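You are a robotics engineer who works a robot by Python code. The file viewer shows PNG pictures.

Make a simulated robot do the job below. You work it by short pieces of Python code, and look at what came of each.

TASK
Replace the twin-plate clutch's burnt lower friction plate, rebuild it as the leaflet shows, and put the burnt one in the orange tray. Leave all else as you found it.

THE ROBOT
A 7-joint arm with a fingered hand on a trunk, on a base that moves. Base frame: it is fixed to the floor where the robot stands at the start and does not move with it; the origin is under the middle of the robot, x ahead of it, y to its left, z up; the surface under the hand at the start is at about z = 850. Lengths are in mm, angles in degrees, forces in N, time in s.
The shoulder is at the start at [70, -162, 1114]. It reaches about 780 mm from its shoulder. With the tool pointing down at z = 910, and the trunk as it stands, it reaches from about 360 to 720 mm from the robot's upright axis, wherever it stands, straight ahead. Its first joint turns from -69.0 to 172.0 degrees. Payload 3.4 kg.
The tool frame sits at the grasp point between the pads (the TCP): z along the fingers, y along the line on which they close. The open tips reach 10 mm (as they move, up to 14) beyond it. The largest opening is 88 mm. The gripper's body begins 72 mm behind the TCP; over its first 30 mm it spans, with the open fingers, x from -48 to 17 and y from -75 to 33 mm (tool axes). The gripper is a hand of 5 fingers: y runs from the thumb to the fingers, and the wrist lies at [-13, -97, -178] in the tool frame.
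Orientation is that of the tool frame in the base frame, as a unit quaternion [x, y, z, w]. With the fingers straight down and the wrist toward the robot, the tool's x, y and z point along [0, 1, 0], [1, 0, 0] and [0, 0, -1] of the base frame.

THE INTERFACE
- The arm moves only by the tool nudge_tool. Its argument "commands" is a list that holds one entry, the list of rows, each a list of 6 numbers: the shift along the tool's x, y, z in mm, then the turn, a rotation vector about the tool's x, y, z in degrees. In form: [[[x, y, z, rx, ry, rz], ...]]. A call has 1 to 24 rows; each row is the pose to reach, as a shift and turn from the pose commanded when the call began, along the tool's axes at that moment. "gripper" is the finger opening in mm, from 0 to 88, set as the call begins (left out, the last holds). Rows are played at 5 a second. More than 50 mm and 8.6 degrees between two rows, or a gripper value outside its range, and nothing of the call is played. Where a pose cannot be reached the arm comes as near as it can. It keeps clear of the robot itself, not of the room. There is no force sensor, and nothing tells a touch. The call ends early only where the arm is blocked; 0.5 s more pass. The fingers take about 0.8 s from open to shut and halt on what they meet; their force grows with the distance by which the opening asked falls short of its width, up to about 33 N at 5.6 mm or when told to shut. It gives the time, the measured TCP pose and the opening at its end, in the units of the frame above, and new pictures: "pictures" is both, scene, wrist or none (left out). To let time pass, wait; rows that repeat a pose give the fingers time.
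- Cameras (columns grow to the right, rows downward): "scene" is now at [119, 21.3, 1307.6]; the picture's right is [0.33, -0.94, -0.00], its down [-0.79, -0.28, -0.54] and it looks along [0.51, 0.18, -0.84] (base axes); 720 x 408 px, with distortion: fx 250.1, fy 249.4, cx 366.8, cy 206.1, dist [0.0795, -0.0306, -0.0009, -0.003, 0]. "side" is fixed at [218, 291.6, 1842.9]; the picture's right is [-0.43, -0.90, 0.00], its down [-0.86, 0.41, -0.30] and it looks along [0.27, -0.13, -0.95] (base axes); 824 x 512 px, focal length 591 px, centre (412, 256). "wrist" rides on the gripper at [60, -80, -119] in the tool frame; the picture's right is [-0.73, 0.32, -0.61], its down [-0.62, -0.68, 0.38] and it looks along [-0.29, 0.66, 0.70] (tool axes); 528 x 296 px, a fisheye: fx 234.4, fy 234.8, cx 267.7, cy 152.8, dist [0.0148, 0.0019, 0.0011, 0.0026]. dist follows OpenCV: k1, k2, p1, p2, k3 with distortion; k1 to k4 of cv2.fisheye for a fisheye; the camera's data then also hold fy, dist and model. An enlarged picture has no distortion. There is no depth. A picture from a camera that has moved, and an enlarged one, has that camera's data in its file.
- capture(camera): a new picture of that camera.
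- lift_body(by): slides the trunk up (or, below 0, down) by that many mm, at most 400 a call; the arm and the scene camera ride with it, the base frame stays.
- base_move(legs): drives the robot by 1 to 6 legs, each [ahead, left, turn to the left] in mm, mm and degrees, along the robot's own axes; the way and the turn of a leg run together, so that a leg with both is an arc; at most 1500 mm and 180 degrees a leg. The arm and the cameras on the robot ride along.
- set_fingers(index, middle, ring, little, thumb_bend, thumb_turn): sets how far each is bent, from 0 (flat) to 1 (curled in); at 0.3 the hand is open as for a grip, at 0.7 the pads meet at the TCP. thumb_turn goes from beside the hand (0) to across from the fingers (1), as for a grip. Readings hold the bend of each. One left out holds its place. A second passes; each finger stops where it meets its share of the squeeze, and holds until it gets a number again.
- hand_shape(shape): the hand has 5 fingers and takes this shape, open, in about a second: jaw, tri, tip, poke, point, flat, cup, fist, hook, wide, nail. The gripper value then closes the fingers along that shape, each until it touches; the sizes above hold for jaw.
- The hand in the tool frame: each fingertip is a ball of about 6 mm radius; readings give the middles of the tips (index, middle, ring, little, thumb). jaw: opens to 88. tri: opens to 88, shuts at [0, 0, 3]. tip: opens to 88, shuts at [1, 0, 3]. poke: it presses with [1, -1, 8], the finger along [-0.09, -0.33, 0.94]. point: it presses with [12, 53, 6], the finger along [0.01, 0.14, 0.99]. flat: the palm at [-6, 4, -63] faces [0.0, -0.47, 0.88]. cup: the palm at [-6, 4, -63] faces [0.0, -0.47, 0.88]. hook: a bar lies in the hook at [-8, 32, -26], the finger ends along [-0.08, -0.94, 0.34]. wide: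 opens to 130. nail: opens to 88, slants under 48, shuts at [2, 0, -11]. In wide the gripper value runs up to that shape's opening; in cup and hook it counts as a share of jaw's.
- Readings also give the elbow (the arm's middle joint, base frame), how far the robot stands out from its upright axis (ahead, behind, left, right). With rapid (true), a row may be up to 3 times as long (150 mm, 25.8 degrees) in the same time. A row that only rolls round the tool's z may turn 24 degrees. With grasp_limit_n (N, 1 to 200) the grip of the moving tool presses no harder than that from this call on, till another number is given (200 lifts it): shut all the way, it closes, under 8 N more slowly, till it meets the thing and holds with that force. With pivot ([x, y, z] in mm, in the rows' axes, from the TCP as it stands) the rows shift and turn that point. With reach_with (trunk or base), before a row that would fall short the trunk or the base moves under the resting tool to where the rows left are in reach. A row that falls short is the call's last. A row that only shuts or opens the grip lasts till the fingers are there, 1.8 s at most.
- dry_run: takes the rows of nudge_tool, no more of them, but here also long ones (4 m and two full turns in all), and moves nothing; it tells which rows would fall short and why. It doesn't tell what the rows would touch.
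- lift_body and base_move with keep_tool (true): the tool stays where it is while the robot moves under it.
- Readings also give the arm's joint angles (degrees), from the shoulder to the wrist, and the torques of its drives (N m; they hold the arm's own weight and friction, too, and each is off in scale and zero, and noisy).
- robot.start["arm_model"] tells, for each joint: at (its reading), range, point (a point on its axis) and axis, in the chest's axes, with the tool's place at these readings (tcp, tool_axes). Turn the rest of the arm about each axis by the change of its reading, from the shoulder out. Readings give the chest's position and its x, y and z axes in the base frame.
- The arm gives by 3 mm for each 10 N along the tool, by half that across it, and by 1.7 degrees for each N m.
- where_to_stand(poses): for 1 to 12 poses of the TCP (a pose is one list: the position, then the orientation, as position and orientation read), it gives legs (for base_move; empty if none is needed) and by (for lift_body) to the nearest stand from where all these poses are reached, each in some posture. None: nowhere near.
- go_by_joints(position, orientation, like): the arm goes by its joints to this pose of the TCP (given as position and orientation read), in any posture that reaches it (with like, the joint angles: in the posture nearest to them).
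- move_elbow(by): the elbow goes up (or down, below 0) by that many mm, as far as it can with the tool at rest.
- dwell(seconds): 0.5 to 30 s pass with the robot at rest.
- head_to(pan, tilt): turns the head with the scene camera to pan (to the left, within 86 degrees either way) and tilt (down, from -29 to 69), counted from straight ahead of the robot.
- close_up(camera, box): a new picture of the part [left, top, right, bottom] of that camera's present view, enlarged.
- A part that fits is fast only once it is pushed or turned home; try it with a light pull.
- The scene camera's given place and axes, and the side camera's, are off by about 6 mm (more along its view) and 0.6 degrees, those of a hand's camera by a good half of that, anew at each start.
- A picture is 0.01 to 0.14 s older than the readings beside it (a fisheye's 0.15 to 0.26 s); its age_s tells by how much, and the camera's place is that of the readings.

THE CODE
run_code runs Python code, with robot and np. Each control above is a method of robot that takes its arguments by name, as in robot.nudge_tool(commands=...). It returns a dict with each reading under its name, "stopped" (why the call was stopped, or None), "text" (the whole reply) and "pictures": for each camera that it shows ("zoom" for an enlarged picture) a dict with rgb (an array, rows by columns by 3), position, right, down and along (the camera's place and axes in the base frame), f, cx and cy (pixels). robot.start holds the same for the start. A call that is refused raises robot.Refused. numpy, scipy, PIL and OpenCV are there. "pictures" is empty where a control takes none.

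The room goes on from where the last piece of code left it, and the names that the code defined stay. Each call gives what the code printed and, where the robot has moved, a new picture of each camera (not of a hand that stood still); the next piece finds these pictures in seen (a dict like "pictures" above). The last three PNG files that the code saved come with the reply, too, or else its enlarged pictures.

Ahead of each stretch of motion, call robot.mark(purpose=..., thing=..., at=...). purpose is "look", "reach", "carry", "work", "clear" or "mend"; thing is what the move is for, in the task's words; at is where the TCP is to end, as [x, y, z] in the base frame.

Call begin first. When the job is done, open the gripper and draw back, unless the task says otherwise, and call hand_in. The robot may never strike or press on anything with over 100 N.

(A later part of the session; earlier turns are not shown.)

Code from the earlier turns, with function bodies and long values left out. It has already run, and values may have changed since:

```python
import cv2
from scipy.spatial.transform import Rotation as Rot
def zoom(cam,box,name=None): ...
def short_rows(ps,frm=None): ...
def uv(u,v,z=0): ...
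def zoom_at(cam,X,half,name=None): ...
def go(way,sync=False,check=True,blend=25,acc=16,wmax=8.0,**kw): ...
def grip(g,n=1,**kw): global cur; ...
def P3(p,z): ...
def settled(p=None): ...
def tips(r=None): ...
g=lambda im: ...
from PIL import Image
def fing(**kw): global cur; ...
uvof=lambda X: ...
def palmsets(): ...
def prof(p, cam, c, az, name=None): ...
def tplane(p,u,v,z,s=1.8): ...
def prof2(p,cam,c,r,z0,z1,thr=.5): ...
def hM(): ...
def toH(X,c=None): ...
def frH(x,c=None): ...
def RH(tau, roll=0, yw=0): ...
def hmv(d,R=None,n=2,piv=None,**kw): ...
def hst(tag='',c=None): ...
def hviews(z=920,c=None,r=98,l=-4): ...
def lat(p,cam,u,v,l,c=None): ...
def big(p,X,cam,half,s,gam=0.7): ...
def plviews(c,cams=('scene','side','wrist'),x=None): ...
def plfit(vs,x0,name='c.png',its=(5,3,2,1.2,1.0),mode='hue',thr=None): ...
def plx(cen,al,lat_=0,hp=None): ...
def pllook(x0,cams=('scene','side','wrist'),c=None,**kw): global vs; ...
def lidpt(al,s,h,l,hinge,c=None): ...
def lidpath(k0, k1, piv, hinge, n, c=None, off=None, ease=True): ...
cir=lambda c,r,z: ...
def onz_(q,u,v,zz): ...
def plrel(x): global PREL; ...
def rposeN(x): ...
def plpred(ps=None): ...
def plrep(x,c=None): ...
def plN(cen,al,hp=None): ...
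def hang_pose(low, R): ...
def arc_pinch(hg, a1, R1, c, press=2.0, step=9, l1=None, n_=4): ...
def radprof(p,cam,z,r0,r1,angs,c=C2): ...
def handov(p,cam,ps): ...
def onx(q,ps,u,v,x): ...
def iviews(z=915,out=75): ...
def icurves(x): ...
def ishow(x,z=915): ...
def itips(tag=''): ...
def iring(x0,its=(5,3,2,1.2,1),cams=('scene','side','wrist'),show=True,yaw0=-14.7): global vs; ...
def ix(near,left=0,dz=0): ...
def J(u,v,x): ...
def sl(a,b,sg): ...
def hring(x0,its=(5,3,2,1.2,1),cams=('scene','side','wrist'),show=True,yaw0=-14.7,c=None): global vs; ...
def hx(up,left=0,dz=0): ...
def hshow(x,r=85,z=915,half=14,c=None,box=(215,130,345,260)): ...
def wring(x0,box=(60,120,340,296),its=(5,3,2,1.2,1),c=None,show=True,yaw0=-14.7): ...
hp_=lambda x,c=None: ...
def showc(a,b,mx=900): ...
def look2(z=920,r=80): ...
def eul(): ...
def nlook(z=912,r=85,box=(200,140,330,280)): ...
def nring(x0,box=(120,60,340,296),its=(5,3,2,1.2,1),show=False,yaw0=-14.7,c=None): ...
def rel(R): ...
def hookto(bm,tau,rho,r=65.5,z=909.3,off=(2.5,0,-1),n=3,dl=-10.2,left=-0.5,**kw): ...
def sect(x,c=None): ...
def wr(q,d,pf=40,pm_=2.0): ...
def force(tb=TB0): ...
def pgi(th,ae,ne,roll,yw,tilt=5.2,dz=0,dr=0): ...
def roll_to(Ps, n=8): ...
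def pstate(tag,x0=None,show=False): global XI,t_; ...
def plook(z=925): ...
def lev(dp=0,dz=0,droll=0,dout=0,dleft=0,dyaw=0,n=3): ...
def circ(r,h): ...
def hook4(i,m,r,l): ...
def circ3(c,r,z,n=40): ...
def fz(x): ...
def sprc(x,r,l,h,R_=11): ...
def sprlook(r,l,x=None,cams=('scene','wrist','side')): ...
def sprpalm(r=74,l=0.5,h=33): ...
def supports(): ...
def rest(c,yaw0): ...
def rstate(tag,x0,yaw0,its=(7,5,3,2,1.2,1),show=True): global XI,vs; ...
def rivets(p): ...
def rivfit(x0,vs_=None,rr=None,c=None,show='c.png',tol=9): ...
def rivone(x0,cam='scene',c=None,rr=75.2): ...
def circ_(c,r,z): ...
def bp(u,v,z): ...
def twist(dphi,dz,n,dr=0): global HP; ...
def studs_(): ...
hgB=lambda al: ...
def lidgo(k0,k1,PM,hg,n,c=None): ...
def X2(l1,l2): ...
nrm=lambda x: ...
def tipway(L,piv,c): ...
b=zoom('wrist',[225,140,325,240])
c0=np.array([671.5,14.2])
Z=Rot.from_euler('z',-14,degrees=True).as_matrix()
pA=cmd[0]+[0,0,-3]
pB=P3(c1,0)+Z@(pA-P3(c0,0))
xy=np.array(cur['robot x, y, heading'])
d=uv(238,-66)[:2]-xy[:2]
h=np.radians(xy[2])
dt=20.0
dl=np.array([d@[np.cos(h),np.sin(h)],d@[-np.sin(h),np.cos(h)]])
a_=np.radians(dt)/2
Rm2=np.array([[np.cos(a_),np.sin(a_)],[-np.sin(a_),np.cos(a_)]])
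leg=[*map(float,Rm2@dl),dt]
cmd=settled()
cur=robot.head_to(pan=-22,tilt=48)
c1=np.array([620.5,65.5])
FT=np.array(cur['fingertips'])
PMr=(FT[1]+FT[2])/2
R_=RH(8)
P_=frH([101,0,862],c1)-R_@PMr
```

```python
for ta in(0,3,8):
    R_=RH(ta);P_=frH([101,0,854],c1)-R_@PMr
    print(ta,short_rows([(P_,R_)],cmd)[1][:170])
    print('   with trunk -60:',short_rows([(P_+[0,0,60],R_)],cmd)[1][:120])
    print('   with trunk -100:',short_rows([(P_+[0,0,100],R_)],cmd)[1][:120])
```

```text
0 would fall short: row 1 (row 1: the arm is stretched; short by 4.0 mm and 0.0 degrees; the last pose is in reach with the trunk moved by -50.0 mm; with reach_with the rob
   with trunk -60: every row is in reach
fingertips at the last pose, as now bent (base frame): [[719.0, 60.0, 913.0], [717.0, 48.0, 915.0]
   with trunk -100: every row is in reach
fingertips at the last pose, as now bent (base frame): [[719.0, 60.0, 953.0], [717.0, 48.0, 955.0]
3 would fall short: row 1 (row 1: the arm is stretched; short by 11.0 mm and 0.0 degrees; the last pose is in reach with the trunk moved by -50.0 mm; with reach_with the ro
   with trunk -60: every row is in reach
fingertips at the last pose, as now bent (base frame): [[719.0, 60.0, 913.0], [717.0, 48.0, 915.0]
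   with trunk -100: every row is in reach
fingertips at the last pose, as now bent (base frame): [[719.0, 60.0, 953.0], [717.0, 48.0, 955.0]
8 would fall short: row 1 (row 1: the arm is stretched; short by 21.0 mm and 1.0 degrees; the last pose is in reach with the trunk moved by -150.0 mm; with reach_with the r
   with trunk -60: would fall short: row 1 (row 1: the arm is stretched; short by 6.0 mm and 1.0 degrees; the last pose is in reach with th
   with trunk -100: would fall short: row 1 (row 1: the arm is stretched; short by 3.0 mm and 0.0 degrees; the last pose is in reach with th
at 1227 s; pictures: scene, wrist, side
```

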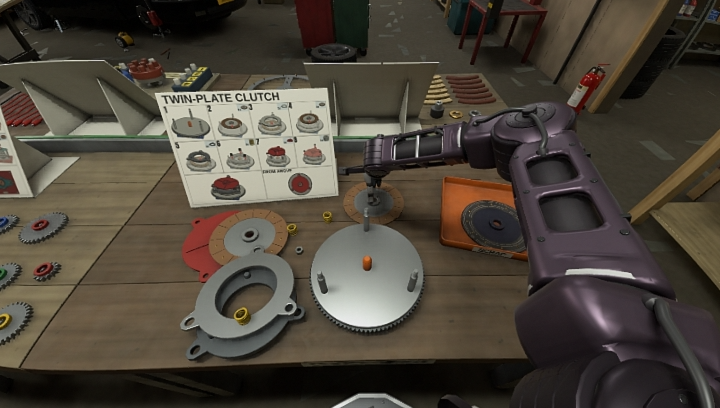

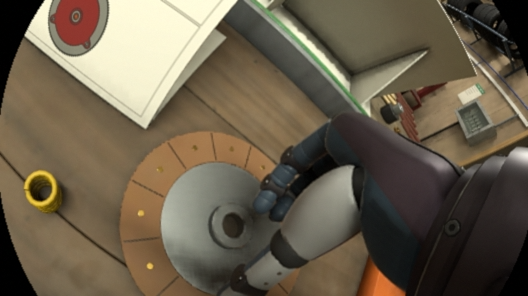

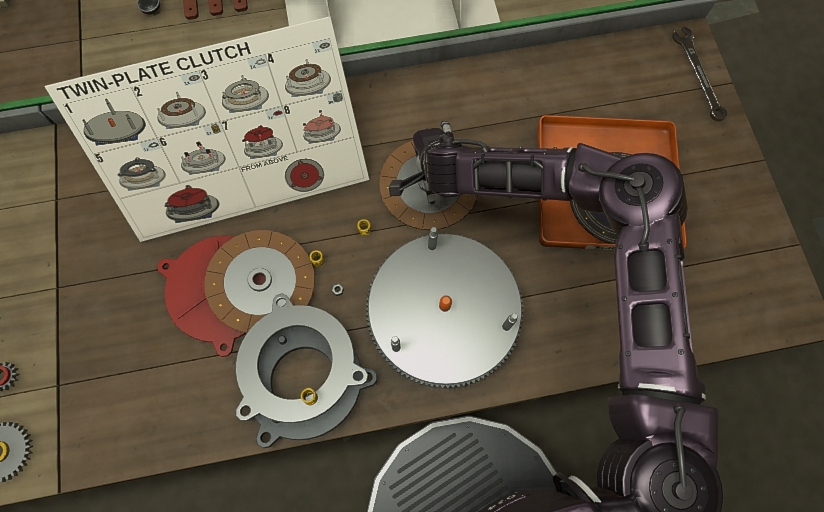

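```python
R_=RH(11)
pa_=frH([30,0,860.5],c1)-R_@PMr;pb_=pa_+hM()@[-56,0,0]
robot.mark(purpose='carry',thing='spare friction plate (slide it to the pedestal)',at=[float(x) for x in pb_])
ok=go([(pa_+hM()@[3,0,22],R_,20,14),(pa_,R_,7)],acc=7);t_=hst('behind hub',c1)
assert t_[1,0]>24 and t_[1,2]<864
ok=go([(pb_+[0,0,860.5-t_[1,2]],R_,12)],acc=5);t_=hst('pushed',c1)
c1=frH([190,-25,0])[:2]
XS=pllook(np.r_[c1,852,0,0.],('wrist',),c=c1,its=(10,6,3,2,1.2,1));print(toH(XS[:3]))
```

```text
t 1228.9 tcp [655.49  75.4  856.76] yaw -14.8 tilt [-10.6    3.04] err [1.46 3.14 2.76] (end [-0.84  2.04  2.01] ) gap 44.8 q [81.9, 30.1, -113.7, 53.4, 77.1, -46.8, 57.5] tq [15.01, 0.5, 3.69, -1.15, -0.18, 0.24, 0.03]
behind hub t 1228.9 err [-0.4  2.6  2.4] bend [0.76, 0.76, 0.74, 0.0, 0.03, 0.95] tq [15.01, 0.5, 3.69, -1.15, -0.18, 0.24]
   tips [[25.8, 21.9, 861.4], [27.9, 9.1, 862.5], [31.4, -4.0, 863.1], [-31.6, 19.9, 873.9]] tool [[4.3, -5.5, -4.0], [-8.5, -3.6, -5.6], [-21.6, -0.3, -6.9], [2.2, -64.2, -5.2]]
t 1230.6 tcp [600.14  87.6  855.42] yaw -14.8 tilt [-10.47   2.9 ] err [0.28 1.13 3.47] (end [0.53 1.93 3.15] ) gap 46.4 q [86.1, 37.1, -118.9, 76.1, 64.8, -49.1, 77.6] tq [10.82, -0.48, 3.62, -0.98, 0.2, -0.25, -0.06]
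pushed t 1230.6 err [0.  1.6 3.3] bend [0.76, 0.75, 0.73, 0.0, 0.02, 0.95] tq [10.82, -0.48, 3.62, -0.98, 0.2, -0.25]
   tips [[-27.2, 21.5, 859.5], [-26.0, 7.9, 859.7], [-23.9, -5.8, 859.5], [-88.1, 18.2, 873.3]] tool [[4.9, -2.7, -3.8], [-8.7, -1.5, -4.2], [-22.4, 0.6, -4.5], [1.5, -65.1, -5.7]]
plate [570.7  74.3 852.1   0.3   0.2] 276 0.05
 centre [ -0.1  -3.2 852.1] tilt 0.3 dir 34.4 hi [ 59.5  66.  852.6] lo [-60.  -72.1 851.6]
 tips (r, h) [[34.6, 7.3], [27.3, 7.5], [26.6, 7.4], [43.8, 21.3]] in tool [-20.8 -24.    7.9] [-0.   -0.2  -0.98]
[189.93 -28.16 852.06]
at 1231 s; pictures: scene, wrist, side, c.png
```

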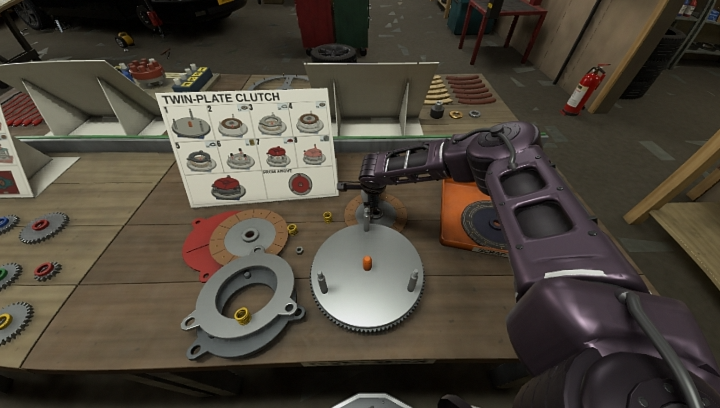

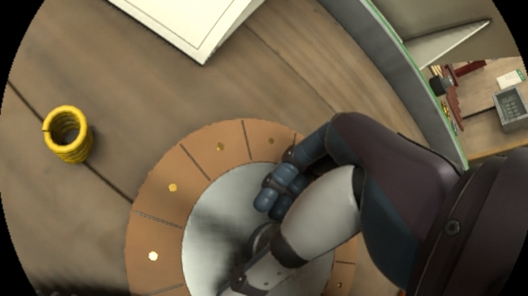

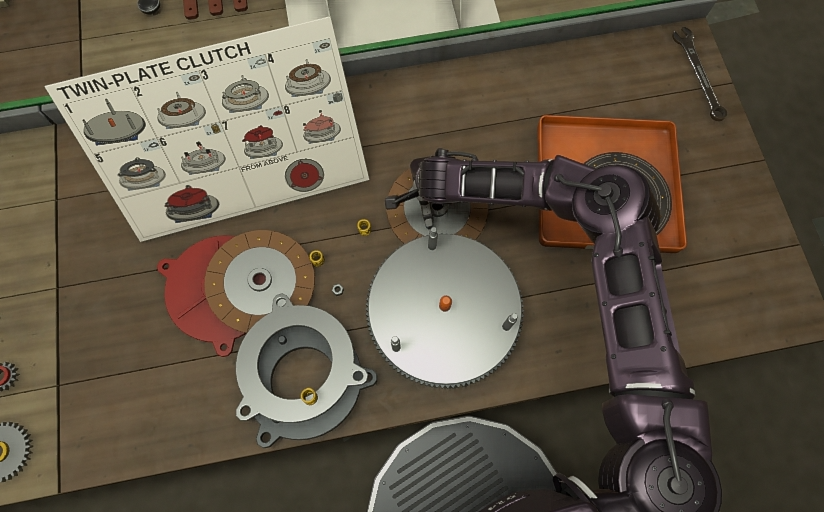

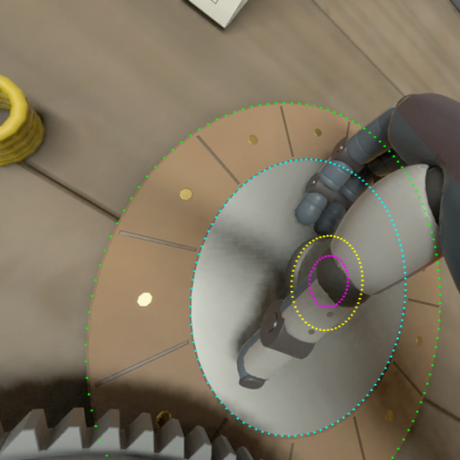

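```python
c1=frH([190.6,-28.6,0])[:2];R_=RH(10)
FT=np.array([[4.5,-4.5,-4],[-8.6,-3,-5.2],[-22,-0.5,-6]]);PMr=(FT[1]+FT[2])/2
P_=frH([101,-2,856],c1)-R_@PMr
robot.mark(purpose='reach',thing='spare friction plate (by its far rim)',at=[float(x) for x in P_])
ok=go([(cmd[0]+hM()@[4,0,18],cmd[1],12,6),(P_+hM()@[0,0,20],R_,22,10),(P_,R_,6)],acc=7);t_=hst('at rim',c1)
zt_=(t_[1,2]+t_[2,2])/2
hmv([-3,0-(t_[1,1]+t_[2,1])/2,854.6-zt_],n=2);t_=hst('touch',c1)
robot.mark(purpose='work',thing='spare friction plate (push it to the pedestal, nail under its rim)',at=[float(x) for x in cmd[0]+hM()@[-20,0,-3]])
hmv([-16,0,-1],n=5);t_=hst('push',c1)
XS=pllook(np.r_[frH([-10,0,852],c1),0,0.],('wrist',),c=c1,its=(8,5,3,2,1.2,1));print(toH(XS[:3]))
b=zoom('wrist',[230,150,320,240]);Image.fromarray(cv2.resize(g(b['rgb']),None,fx=1.5,fy=1.5,interpolation=cv2.INTER_CUBIC)).save('b.png')
```

```text
t 1233.2 tcp [671.76  61.61 852.33] yaw -14.7 tilt [-9.61  2.73] err [-1.28  0.86  2.14] (end [-3.24  0.25  1.22] ) gap 44.6 q [79.0, 27.2, -110.8, 43.0, 80.6, -45.0, 48.9] tq [14.44, 0.29, 3.87, -1.42, -0.01, 0.21, -0.07]
at rim t 1233.2 err [-2.3 -0.   1.7] bend [0.76, 0.76, 0.74, 0.0, 0.02, 0.95] tq [14.44, 0.29, 3.87, -1.42, -0.01, 0.21]
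   tips [[95.5, 17.4, 857.1], [96.8, 5.8, 858.2], [99.8, -8.0, 858.3], [36.3, 14.8, 868.8]] tool [[4.1, -4.8, -4.5], [-7.5, -3.7, -5.8], [-21.2, -0.8, -6.5], [1.5, -65.1, -5.7]]
touch t 1234.0 err [-0.7 -0.2  3.7] bend [0.76, 0.76, 0.74, 0.0, 0.01, 0.95] tq [12.24, -0.45, 3.08, -0.48, 0.24, -0.25]
   tips [[94.1, 18.3, 855.5], [96.1, 6.0, 856.3], [98.3, -7.0, 856.7], [34.9, 15.7, 867.1]] tool [[4.1, -4.8, -4.5], [-8.2, -2.9, -5.7], [-21.2, -0.8, -6.5], [1.5, -65.1, -5.7]]
push t 1235.6 err [5.1 0.9 5.3] bend [0.76, 0.75, 0.74, 0.0, 0.01, 0.95] tq [5.28, -0.78, 0.85, 2.87, 1.62, -2.05]
   tips [[83.8, 19.4, 856.1], [87.6, 6.2, 856.6], [88.2, -5.9, 857.3], [24.6, 16.4, 867.3]] tool [[4.1, -4.8, -4.5], [-9.1, -1.2, -5.7], [-21.2, -0.8, -6.5], [1.5, -65.1, -5.7]]
plate [562.4  73.3 851.    0.5  -0.1] 174 0.06
 centre [ -8.5  -2.6 851. ] tilt 0.5 dir -11.7 hi [ 82.7   2.4 851.8] lo [-99.7  -7.3 850.2]
 tips (r, h) [[95.0, 4.6], [96.7, 5.1], [97.0, 5.7], [38.2, 16.3]] in tool [-16.9 -95.2  16.1] [ 0.   -0.17 -0.98]
[182.11 -31.24 851.03]
at 1236 s; pictures: scene, wrist, side, c.png, b.png
```

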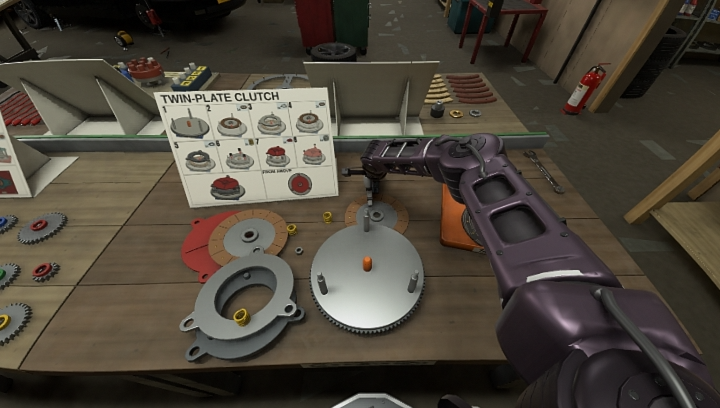

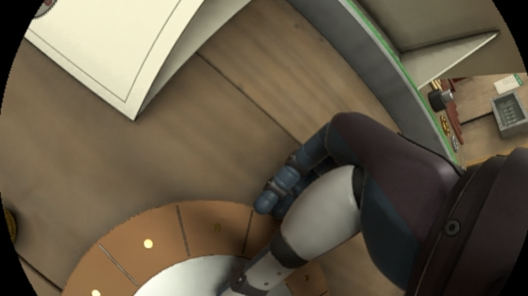

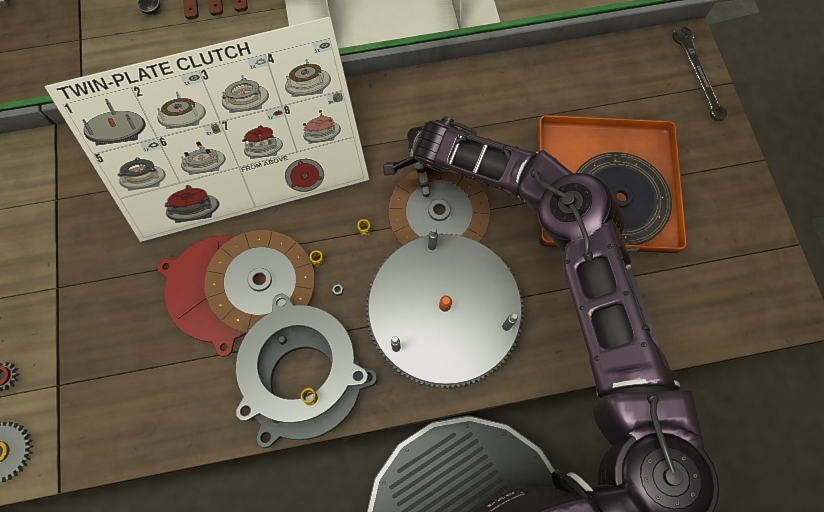

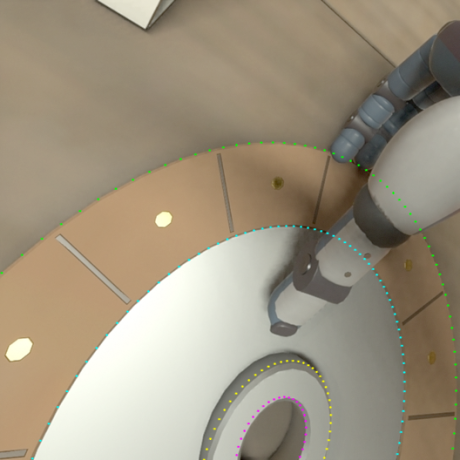

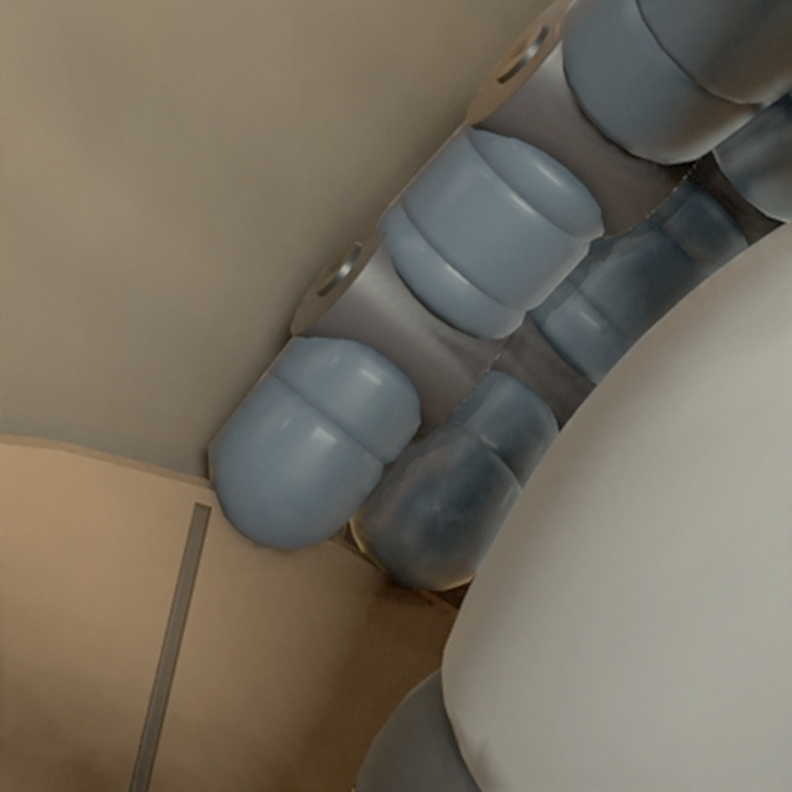

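```python
c1=frH([182.3,-31.2,0])[:2];TR=np.array([-21.5,-0.8,-6.5])
hmv([8,0,3.5],RH(10,-11),n=4,piv=TR);
fing(index=0.74,middle=0.745,thumb_turn=1.0);t_=hst('rolled',c1)
hmv([96.5-t_[2,0],-4-t_[2,1],854.3-t_[2,2]],n=3);t_=hst('down',c1)
hmv([-2,0,-1.8],n=2);t_=hst('press',c1)
hmv([-9,0,-0.5],n=4);t_=hst('pull',c1)
XS=pllook(np.r_[c1,851,0,0.],('wrist',),c=c1,its=(5,3,2,1.2,1));print(toH(XS[:3]))
b=zoom('wrist',[230,150,320,240]);Image.fromarray(cv2.resize(g(b['rgb']),None,fx=1.5,fy=1.5,interpolation=cv2.INTER_CUBIC)).save('b.png')
a1=zoom_at('side',frH([92,0,856],c1),12);Image.fromarray(g(a1['rgb'])).save('a.png')
```

```text
1238.6 bend [0.74, 0.74, 0.74, 0.0, 0.01, 0.95] tips [[4.3, -2.2, -1.3], [-7.6, -1.1, -3.8], [-21.2, -1.2, -6.6], [1.5, -65.1, -5.7]] None
rolled t 1238.6 err [-1.5 -0.2  2.3] bend [0.74, 0.74, 0.74, 0.0, 0.01, 0.95] tq [13.44, -0.22, 4.15, -1.09, 0.07, 0.29]
   tips [[95.6, 21.6, 858.0], [97.1, 9.4, 858.0], [97.4, -4.4, 858.1], [34.4, 16.2, 872.3]] tool [[4.3, -2.2, -1.3], [-7.6, -1.1, -3.8], [-21.2, -1.2, -6.6], [1.5, -65.1, -5.7]]
down t 1239.7 err [-1.7 -1.4  5.3] bend [0.74, 0.74, 0.74, 0.0, 0.01, 0.95] tq [10.26, -0.99, 2.82, 0.4, 0.33, 0.03]
   tips [[94.2, 21.1, 856.3], [94.7, 8.5, 856.6], [95.6, -5.2, 855.6], [33.2, 15.6, 871.3]] tool [[4.4, -2.3, -0.4], [-7.9, -2.2, -3.1], [-21.5, -1.6, -4.9], [1.5, -65.1, -5.7]]
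press t 1240.9 err [ 0.4 -0.5  7. ] bend [0.74, 0.74, 0.74, 0.0, 0.0, 0.95] tq [6.99, -0.46, 1.18, 1.13, 0.56, -0.82]
   tips [[94.2, 21.0, 857.3], [96.1, 9.3, 856.6], [94.7, -5.0, 856.1], [33.3, 16.3, 871.1]] tool [[3.7, -2.7, -1.6], [-8.0, -1.0, -3.4], [-22.1, -2.8, -5.4], [1.5, -65.1, -5.7]]
pull t 1242.2 err [7.  0.4 9.2] bend [0.74, 0.73, 0.73, 0.0, 0.0, 0.95] tq [0.03, -1.95, -0.99, 4.48, 1.88, -2.84]
   tips [[91.7, 21.9, 858.9], [93.8, 11.3, 855.7], [94.0, -3.4, 855.9], [30.8, 17.0, 872.3]] tool [[3.7, -2.7, -1.6], [-7.3, -0.5, -0.8], [-21.7, -0.8, -3.8], [1.5, -65.1, -5.7]]
plate [564.3  72.7 850.7   0.4  -0.2] 206 0.05
 centre [  1.8  -0.1 850.7] tilt 0.5 dir -20.6 hi [ 92.6  -9.4 851.4] lo [-89.    9.6 849.9]
 tips (r, h) [[92.6, 7.5], [92.7, 4.3], [92.3, 4.5], [33.8, 21.4]] in tool [-19.3 -90.8  16.7] [ 0.19 -0.17 -0.97]
[184.12 -31.29 850.67]
at 1242 s; pictures: scene, wrist, side, c.png, b.png, a.png
```

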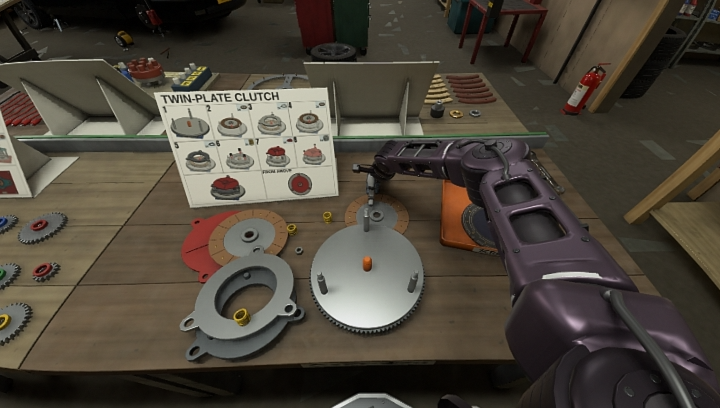

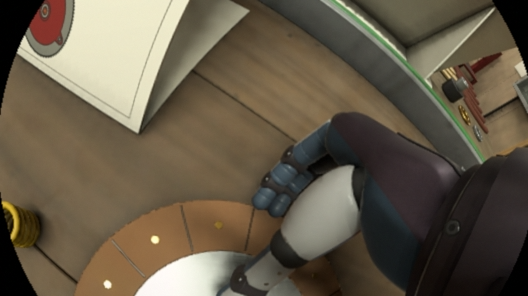

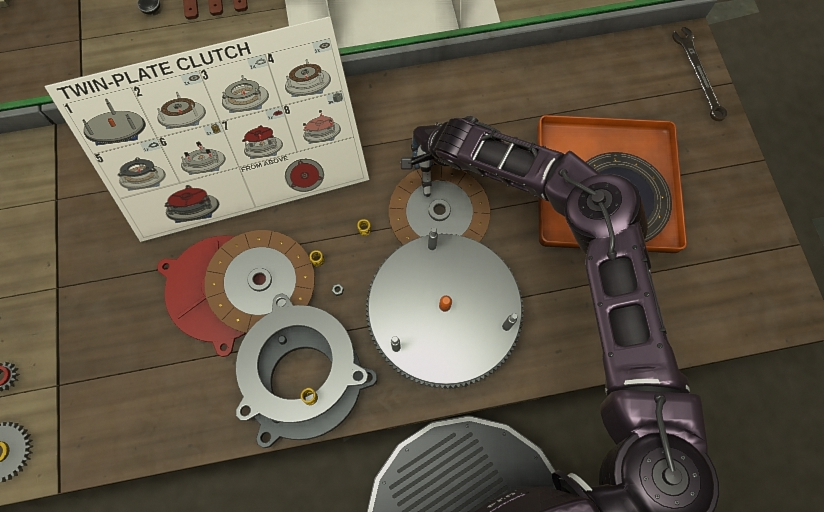

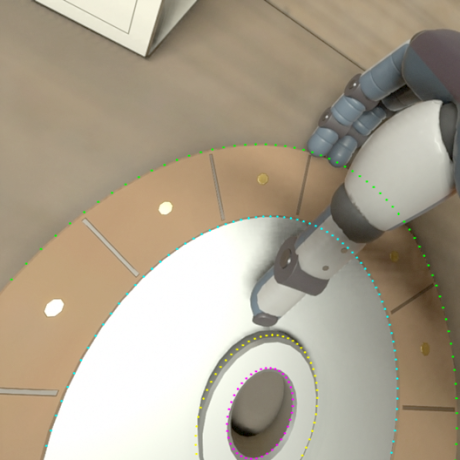

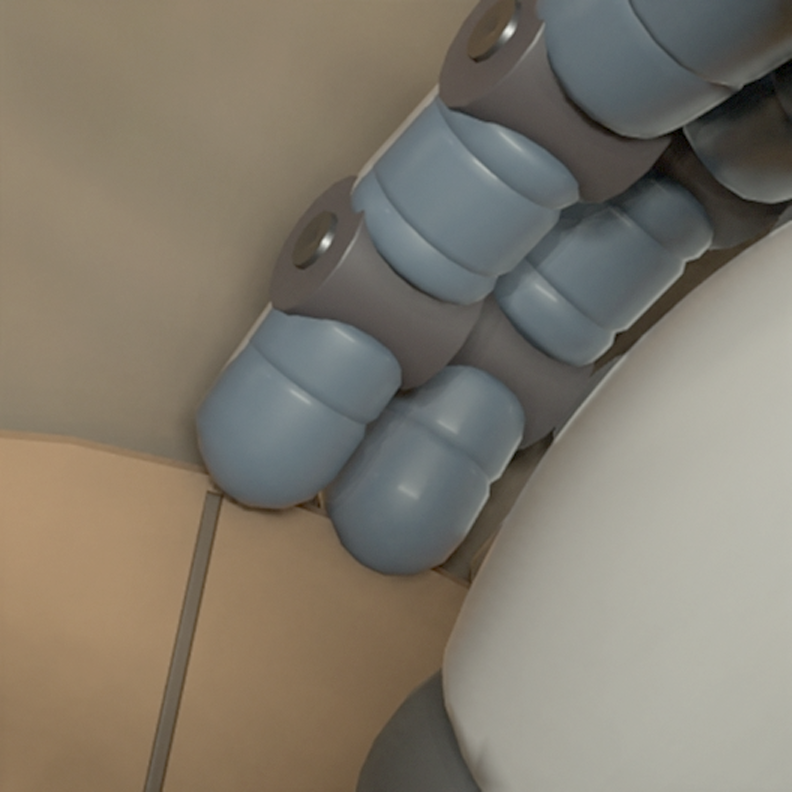

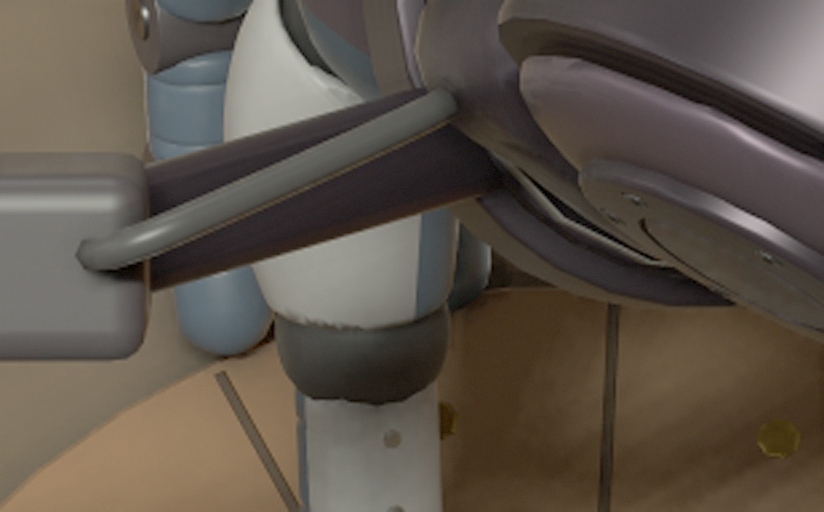

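```python
hmv([-1,0,6.5],RH(16,-11),n=4,piv=[-20.7,-1,-3.9]);t_=hst('pitch',c1)
hmv([0,0,7],RH(19,-10),n=4,piv=[-20.7,-1,-3.9]);t_=hst('lift',c1)
XS=pllook(plx(P3(c1,853),2),('wrist',),c=c1,its=(5,3,2,1.2,1));print(toH(XS[:3]))
b=zoom('wrist',[230,150,320,240]);Image.fromarray(cv2.resize(g(b['rgb']),None,fx=1.5,fy=1.5,interpolation=cv2.INTER_CUBIC)).save('b.png')
```

```text
pitch t 1243.6 err [7.7 0.7 4.8] bend [0.74, 0.73, 0.73, 0.0, 0.0, 0.95] tq [4.69, -2.54, 1.25, 5.09, 2.31, -3.55]
   tips [[91.3, 22.2, 861.4], [94.2, 11.0, 857.0], [94.5, -4.5, 857.9], [32.2, 15.7, 881.0]] tool [[3.7, -2.7, -1.6], [-8.1, 0.6, -0.3], [-23.1, -0.2, -4.1], [1.5, -65.1, -5.7]]
lift t 1244.9 err [ 6.5 -0.8  2.7] bend [0.74, 0.75, 0.72, 0.0, 0.0, 0.95] tq [10.05, -1.06, 2.85, 1.88, 1.22, -1.65]
   tips [[90.1, 22.0, 865.6], [91.3, 8.4, 865.5], [95.4, -5.5, 861.1], [32.1, 14.0, 888.9]] tool [[4.9, -2.4, -1.2], [-8.5, -2.1, -3.7], [-23.0, 2.3, -3.1], [1.5, -65.1, -5.7]]
plate [560.3  74.1 854.2   1.5  -0.4] 220 0.05
 centre [ -2.4   0.2 854.2] tilt 1.5 dir -15.4 hi [ 88.9  -1.1 856.6] lo [-93.7   1.1 851.7]
 tips (r, h) [[95.2, 9.3], [94.2, 9.1], [97.9, 4.6], [38.0, 34.0]] in tool [-18.1 -87.6  35.6] [ 0.17 -0.34 -0.93]
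[179.9  -30.98 854.15]
at 1245 s; pictures: scene, wrist, side, c.png, b.png
```

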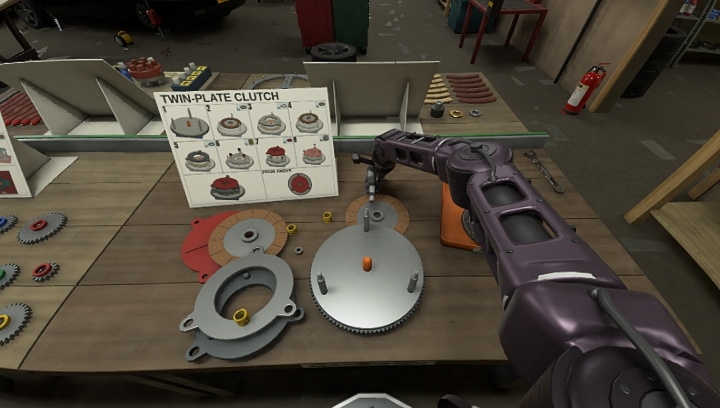

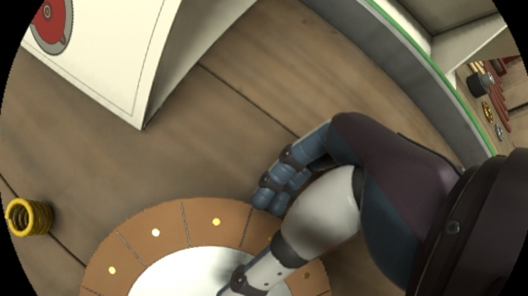

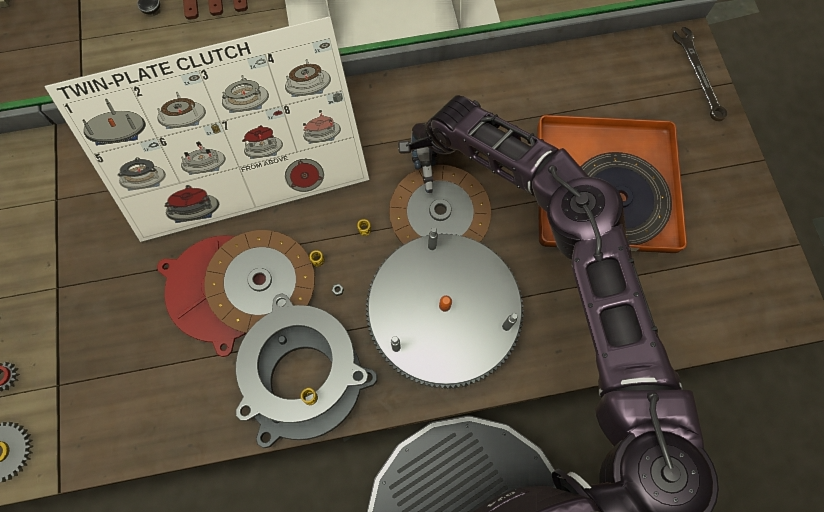

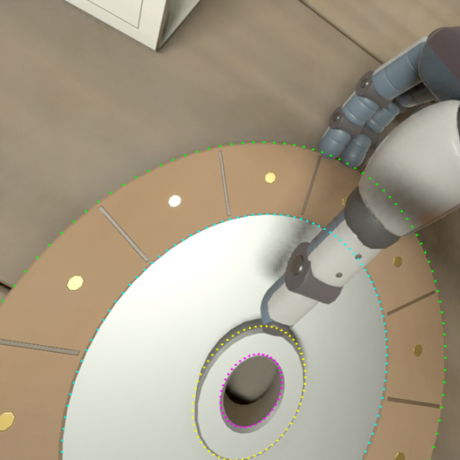

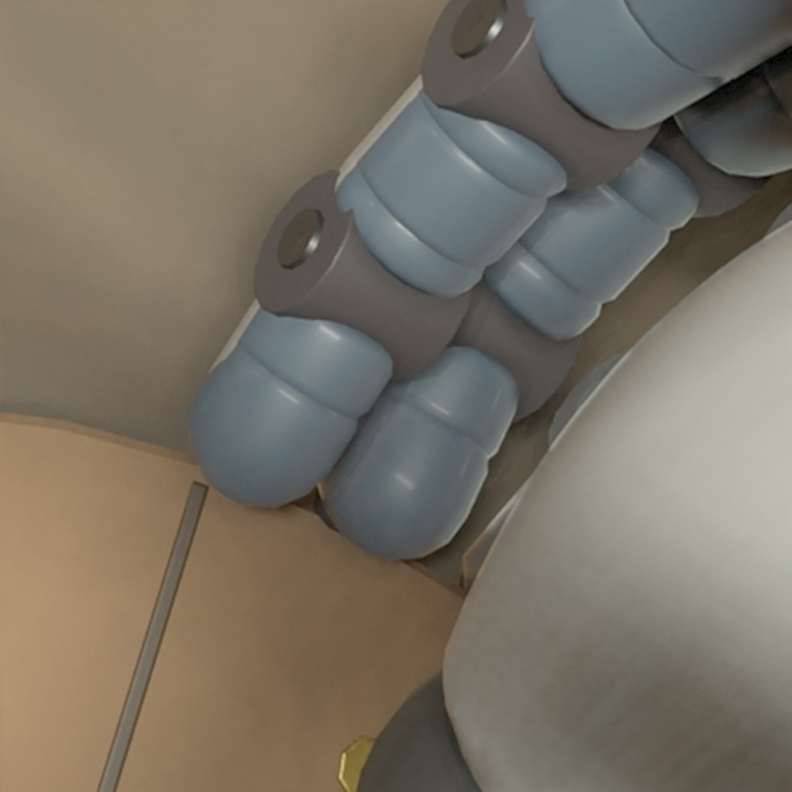

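```python
fing(index=0.715,middle=0.72,thumb_turn=1.0)
hmv([-2.5,0,22],RH(19,-4),n=9,piv=[-23,2,-3.1]);t_=hst('lift',c1)
XS=pllook(plx(frH([-3,0,865],c1),8.5),('wrist',),c=c1,its=(10,6,3,2,1.2,1));print(toH(XS[:3]))
b=zoom('wrist',[230,150,320,240]);Image.fromarray(cv2.resize(g(b['rgb']),None,fx=1.5,fy=1.5,interpolation=cv2.INTER_CUBIC)).save('b.png')
```

```text
1246.4 bend [0.71, 0.71, 0.78, 0.0, 0.11, 0.95] tips [[4.5, 3.5, 1.9], [-9.3, 4.7, 1.5], [-20.2, -10.0, -9.9], [2.0, -62.6, -4.3]] None
lift t 1248.5 err [-0.6  0.9  1.3] bend [0.71, 0.72, 0.74, 0.0, 0.07, 0.95] tq [14.79, -0.5, 4.16, -1.59, 0.0, 0.12]
   tips [[85.1, 23.9, 878.5], [85.1, 10.9, 879.9], [82.3, -3.9, 885.5], [23.6, 19.1, 907.5]] tool [[4.5, 3.5, 1.9], [-8.4, 2.8, -0.3], [-22.7, -2.0, -5.7], [1.7, -64.2, -5.4]]
plate [563.3  74.1 853.2  -0.1  -0.4] 257 0.05
 centre [  0.5   1.  853.2] tilt 0.4 dir -97.1 hi [ 12.5 -89.5 853.9] lo [-11.9  91.5 852.6]
 tips (r, h) [[87.6, 25.4], [85.2, 26.6], [82.0, 32.1], [29.2, 54.4]] in tool [-20.5 -68.5  52.1] [ 0.08 -0.33 -0.94]
[182.78 -30.2  853.23]
at 1248 s; pictures: scene, wrist, side, c.png, b.png
```

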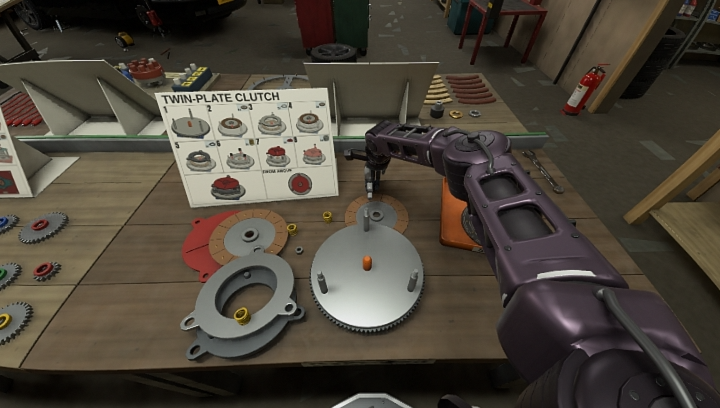

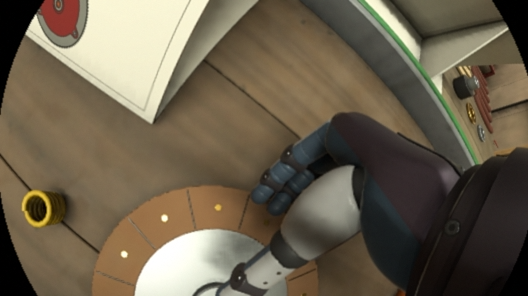

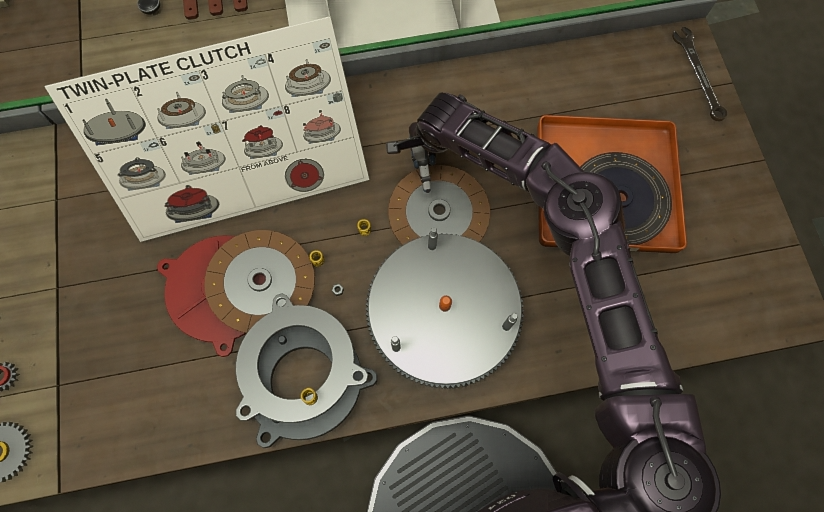

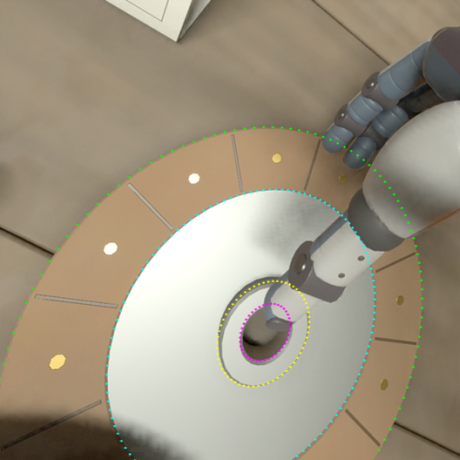

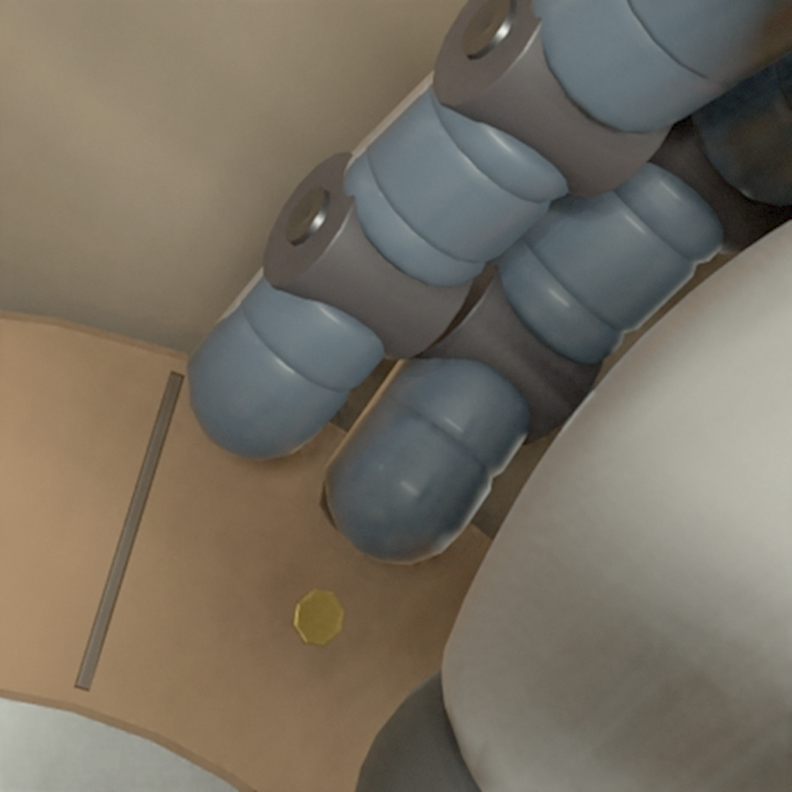

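```python
robot.mark(purpose='mend',thing='spare friction plate (take its rim again)',at=[float(x) for x in frH([92,9,852],c1)])
fing(index=0.74,middle=0.745,ring=0.745,thumb_bend=0.0,thumb_turn=0.8)
TM=np.array([-8,-1.1,-3.8]);t_=hst('set',c1)
hmv([101-t_[1,0],1-t_[1,1],864-t_[1,2]],RH(5,-11),n=6,piv=TM);t_=hst('hover',c1)
hmv([98-t_[1,0],1-t_[1,1],856.3-t_[:3,2].mean()],n=3);t_=hst('down',c1)
b=zoom('wrist',[230,150,320,240]);Image.fromarray(cv2.resize(g(b['rgb']),None,fx=1.5,fy=1.5,interpolation=cv2.INTER_CUBIC)).save('b.png')
```

```text
1249.3 bend [0.74, 0.74, 0.74, 0.0, 0.0, 0.79] tips [[3.9, -2.3, -2.4], [-9.4, 0.2, -2.4], [-22.7, -2.0, -5.7], [26.7, -67.5, -10.6]] None
set t 1249.3 err [-0.7  0.9  1.2] bend [0.74, 0.74, 0.74, 0.0, 0.0, 0.79] tq [14.72, 0.22, 4.16, -1.07, -0.01, 0.2]
   tips [[81.0, 23.0, 884.3], [83.3, 9.7, 882.5], [82.3, -3.8, 885.4], [22.2, 43.6, 915.3]] tool [[3.9, -2.3, -2.4], [-9.4, 0.2, -2.4], [-22.7, -2.0, -5.7], [26.7, -67.5, -10.6]]
hover t 1250.9 err [-2.2  1.   0. ] bend [0.74, 0.74, 0.74, 0.0, 0.0, 0.79] tq [13.58, 0.83, 4.41, -0.97, -0.15, 0.36]
   tips [[97.3, 14.2, 865.7], [99.8, 1.2, 862.9], [98.0, -12.5, 863.8], [33.1, 33.8, 883.8]] tool [[3.9, -2.3, -2.4], [-9.4, 0.2, -2.4], [-22.7, -2.0, -5.7], [26.7, -67.5, -10.6]]
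down t 1251.9 err [-1.4 -0.5  0.6] bend [0.74, 0.74, 0.74, 0.0, 0.0, 0.79] tq [13.39, -0.33, 4.34, -1.35, -0.1, 0.34]
   tips [[96.4, 12.5, 858.5], [98.9, -0.5, 855.7], [97.0, -14.2, 856.5], [32.1, 32.1, 876.6]] tool [[3.9, -2.3, -2.4], [-9.4, 0.2, -2.4], [-22.7, -2.0, -5.7], [26.7, -67.5, -10.6]]
at 1252 s; pictures: scene, wrist, side, b.png
```

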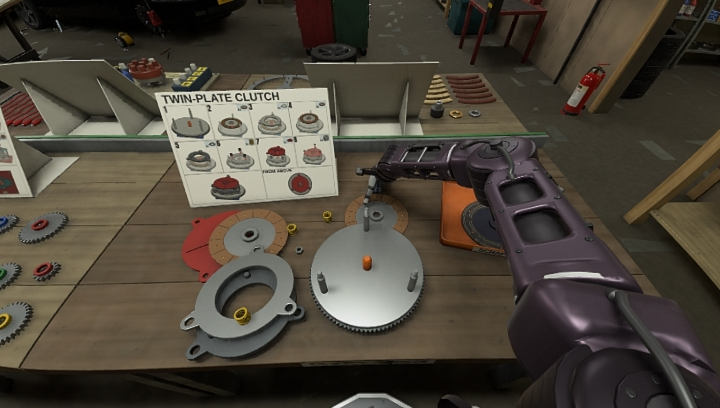

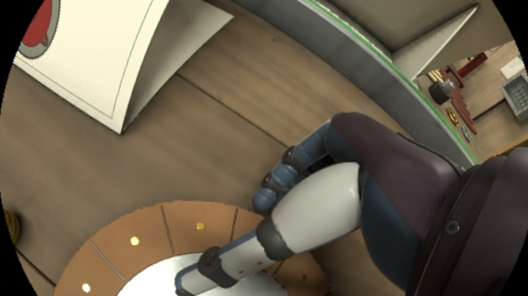

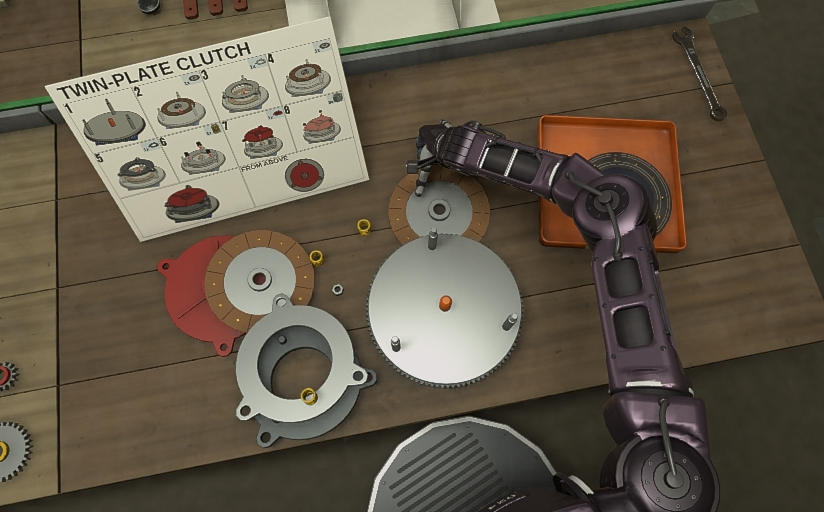

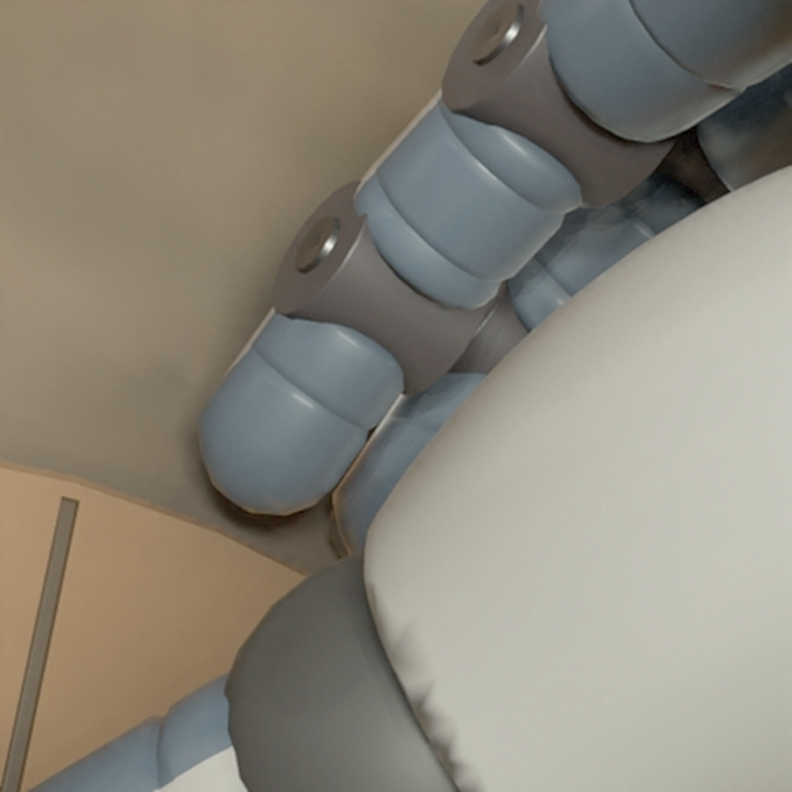

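```python
hmv([-1.5,0,-2.6],RH(5,-9),n=3,piv=TM);t_=hst('touch',c1)
if cur['joint torques'][0]>10.5: hmv([-1,0,-1.2],n=2);t_=hst('touch',c1)
robot.mark(purpose='work',thing='spare friction plate (nails under its rim)',at=[float(x) for x in cmd[0]+hM()@[-15,0,0]])
hmv([-14,0,0],n=5);t_=hst('pull',c1)
XS=pllook(np.r_[c1,851,0,0.],('wrist',),c=c1,its=(5,3,2,1.2,1));print(toH(XS[:3]))
b=zoom('wrist',[230,150,320,240]);Image.fromarray(cv2.resize(g(b['rgb']),None,fx=1.5,fy=1.5,interpolation=cv2.INTER_CUBIC)).save('b.png')
a1=zoom_at('scene',frH([92,0,856],c1),7);Image.fromarray(cv2.resize(g(a1['rgb']),None,fx=1.5,fy=1.5,interpolation=cv2.INTER_CUBIC)).save('a.png')
```

```text
touch t 1252.9 err [-0.3  0.7  3.9] bend [0.74, 0.74, 0.74, 0.0, 0.0, 0.79] tq [12.55, -0.13, 4.1, -0.72, -0.05, 0.13]
   tips [[96.2, 14.8, 857.9], [97.4, 1.8, 857.0], [96.6, -13.0, 857.6], [31.7, 33.8, 876.4]] tool [[4.8, -1.9, -1.5], [-8.1, -0.9, -2.8], [-22.7, -2.0, -5.7], [26.7, -67.5, -10.6]]
touch t 1253.9 err [ 0.6 -0.5  4.2] bend [0.74, 0.74, 0.74, 0.0, 0.0, 0.79] tq [10.18, -1.28, 2.89, 0.54, 0.38, 0.0]
   tips [[96.1, 13.7, 857.0], [95.6, 0.5, 856.3], [96.4, -14.2, 856.8], [31.6, 33.0, 875.0]] tool [[4.8, -1.9, -1.5], [-8.3, -2.5, -2.8], [-22.7, -2.0, -5.7], [26.7, -67.5, -10.6]]
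pull t 1255.4 err [8.6 1.6 6.5] bend [0.74, 0.73, 0.73, 0.0, 0.0, 0.79] tq [0.32, -2.87, -1.3, 8.04, 3.13, -1.74]
   tips [[90.2, 16.5, 860.7], [94.1, 1.2, 857.0], [92.7, -13.4, 858.1], [25.2, 34.7, 876.4]] tool [[5.8, -1.9, -2.8], [-9.9, 2.0, -1.8], [-24.2, 0.3, -5.1], [26.7, -67.5, -10.6]]
plate [562.   76.1 851.1   0.6  -0.2] 200 0.05
 centre [ -1.2   2.6 851.1] tilt 0.6 dir -15.2 hi [ 90.1   2.1 852. ] lo [-92.5   3.5 850.2]
 tips (r, h) [[92.6, 8.7], [95.4, 4.9], [95.4, 6.0], [41.8, 25.0]] in tool [ -8.8 -92.6  11.3] [ 0.16 -0.08 -0.98]
[181.07 -28.61 851.13]
at 1255 s; pictures: scene, wrist, side, c.png, b.png, a.png
```

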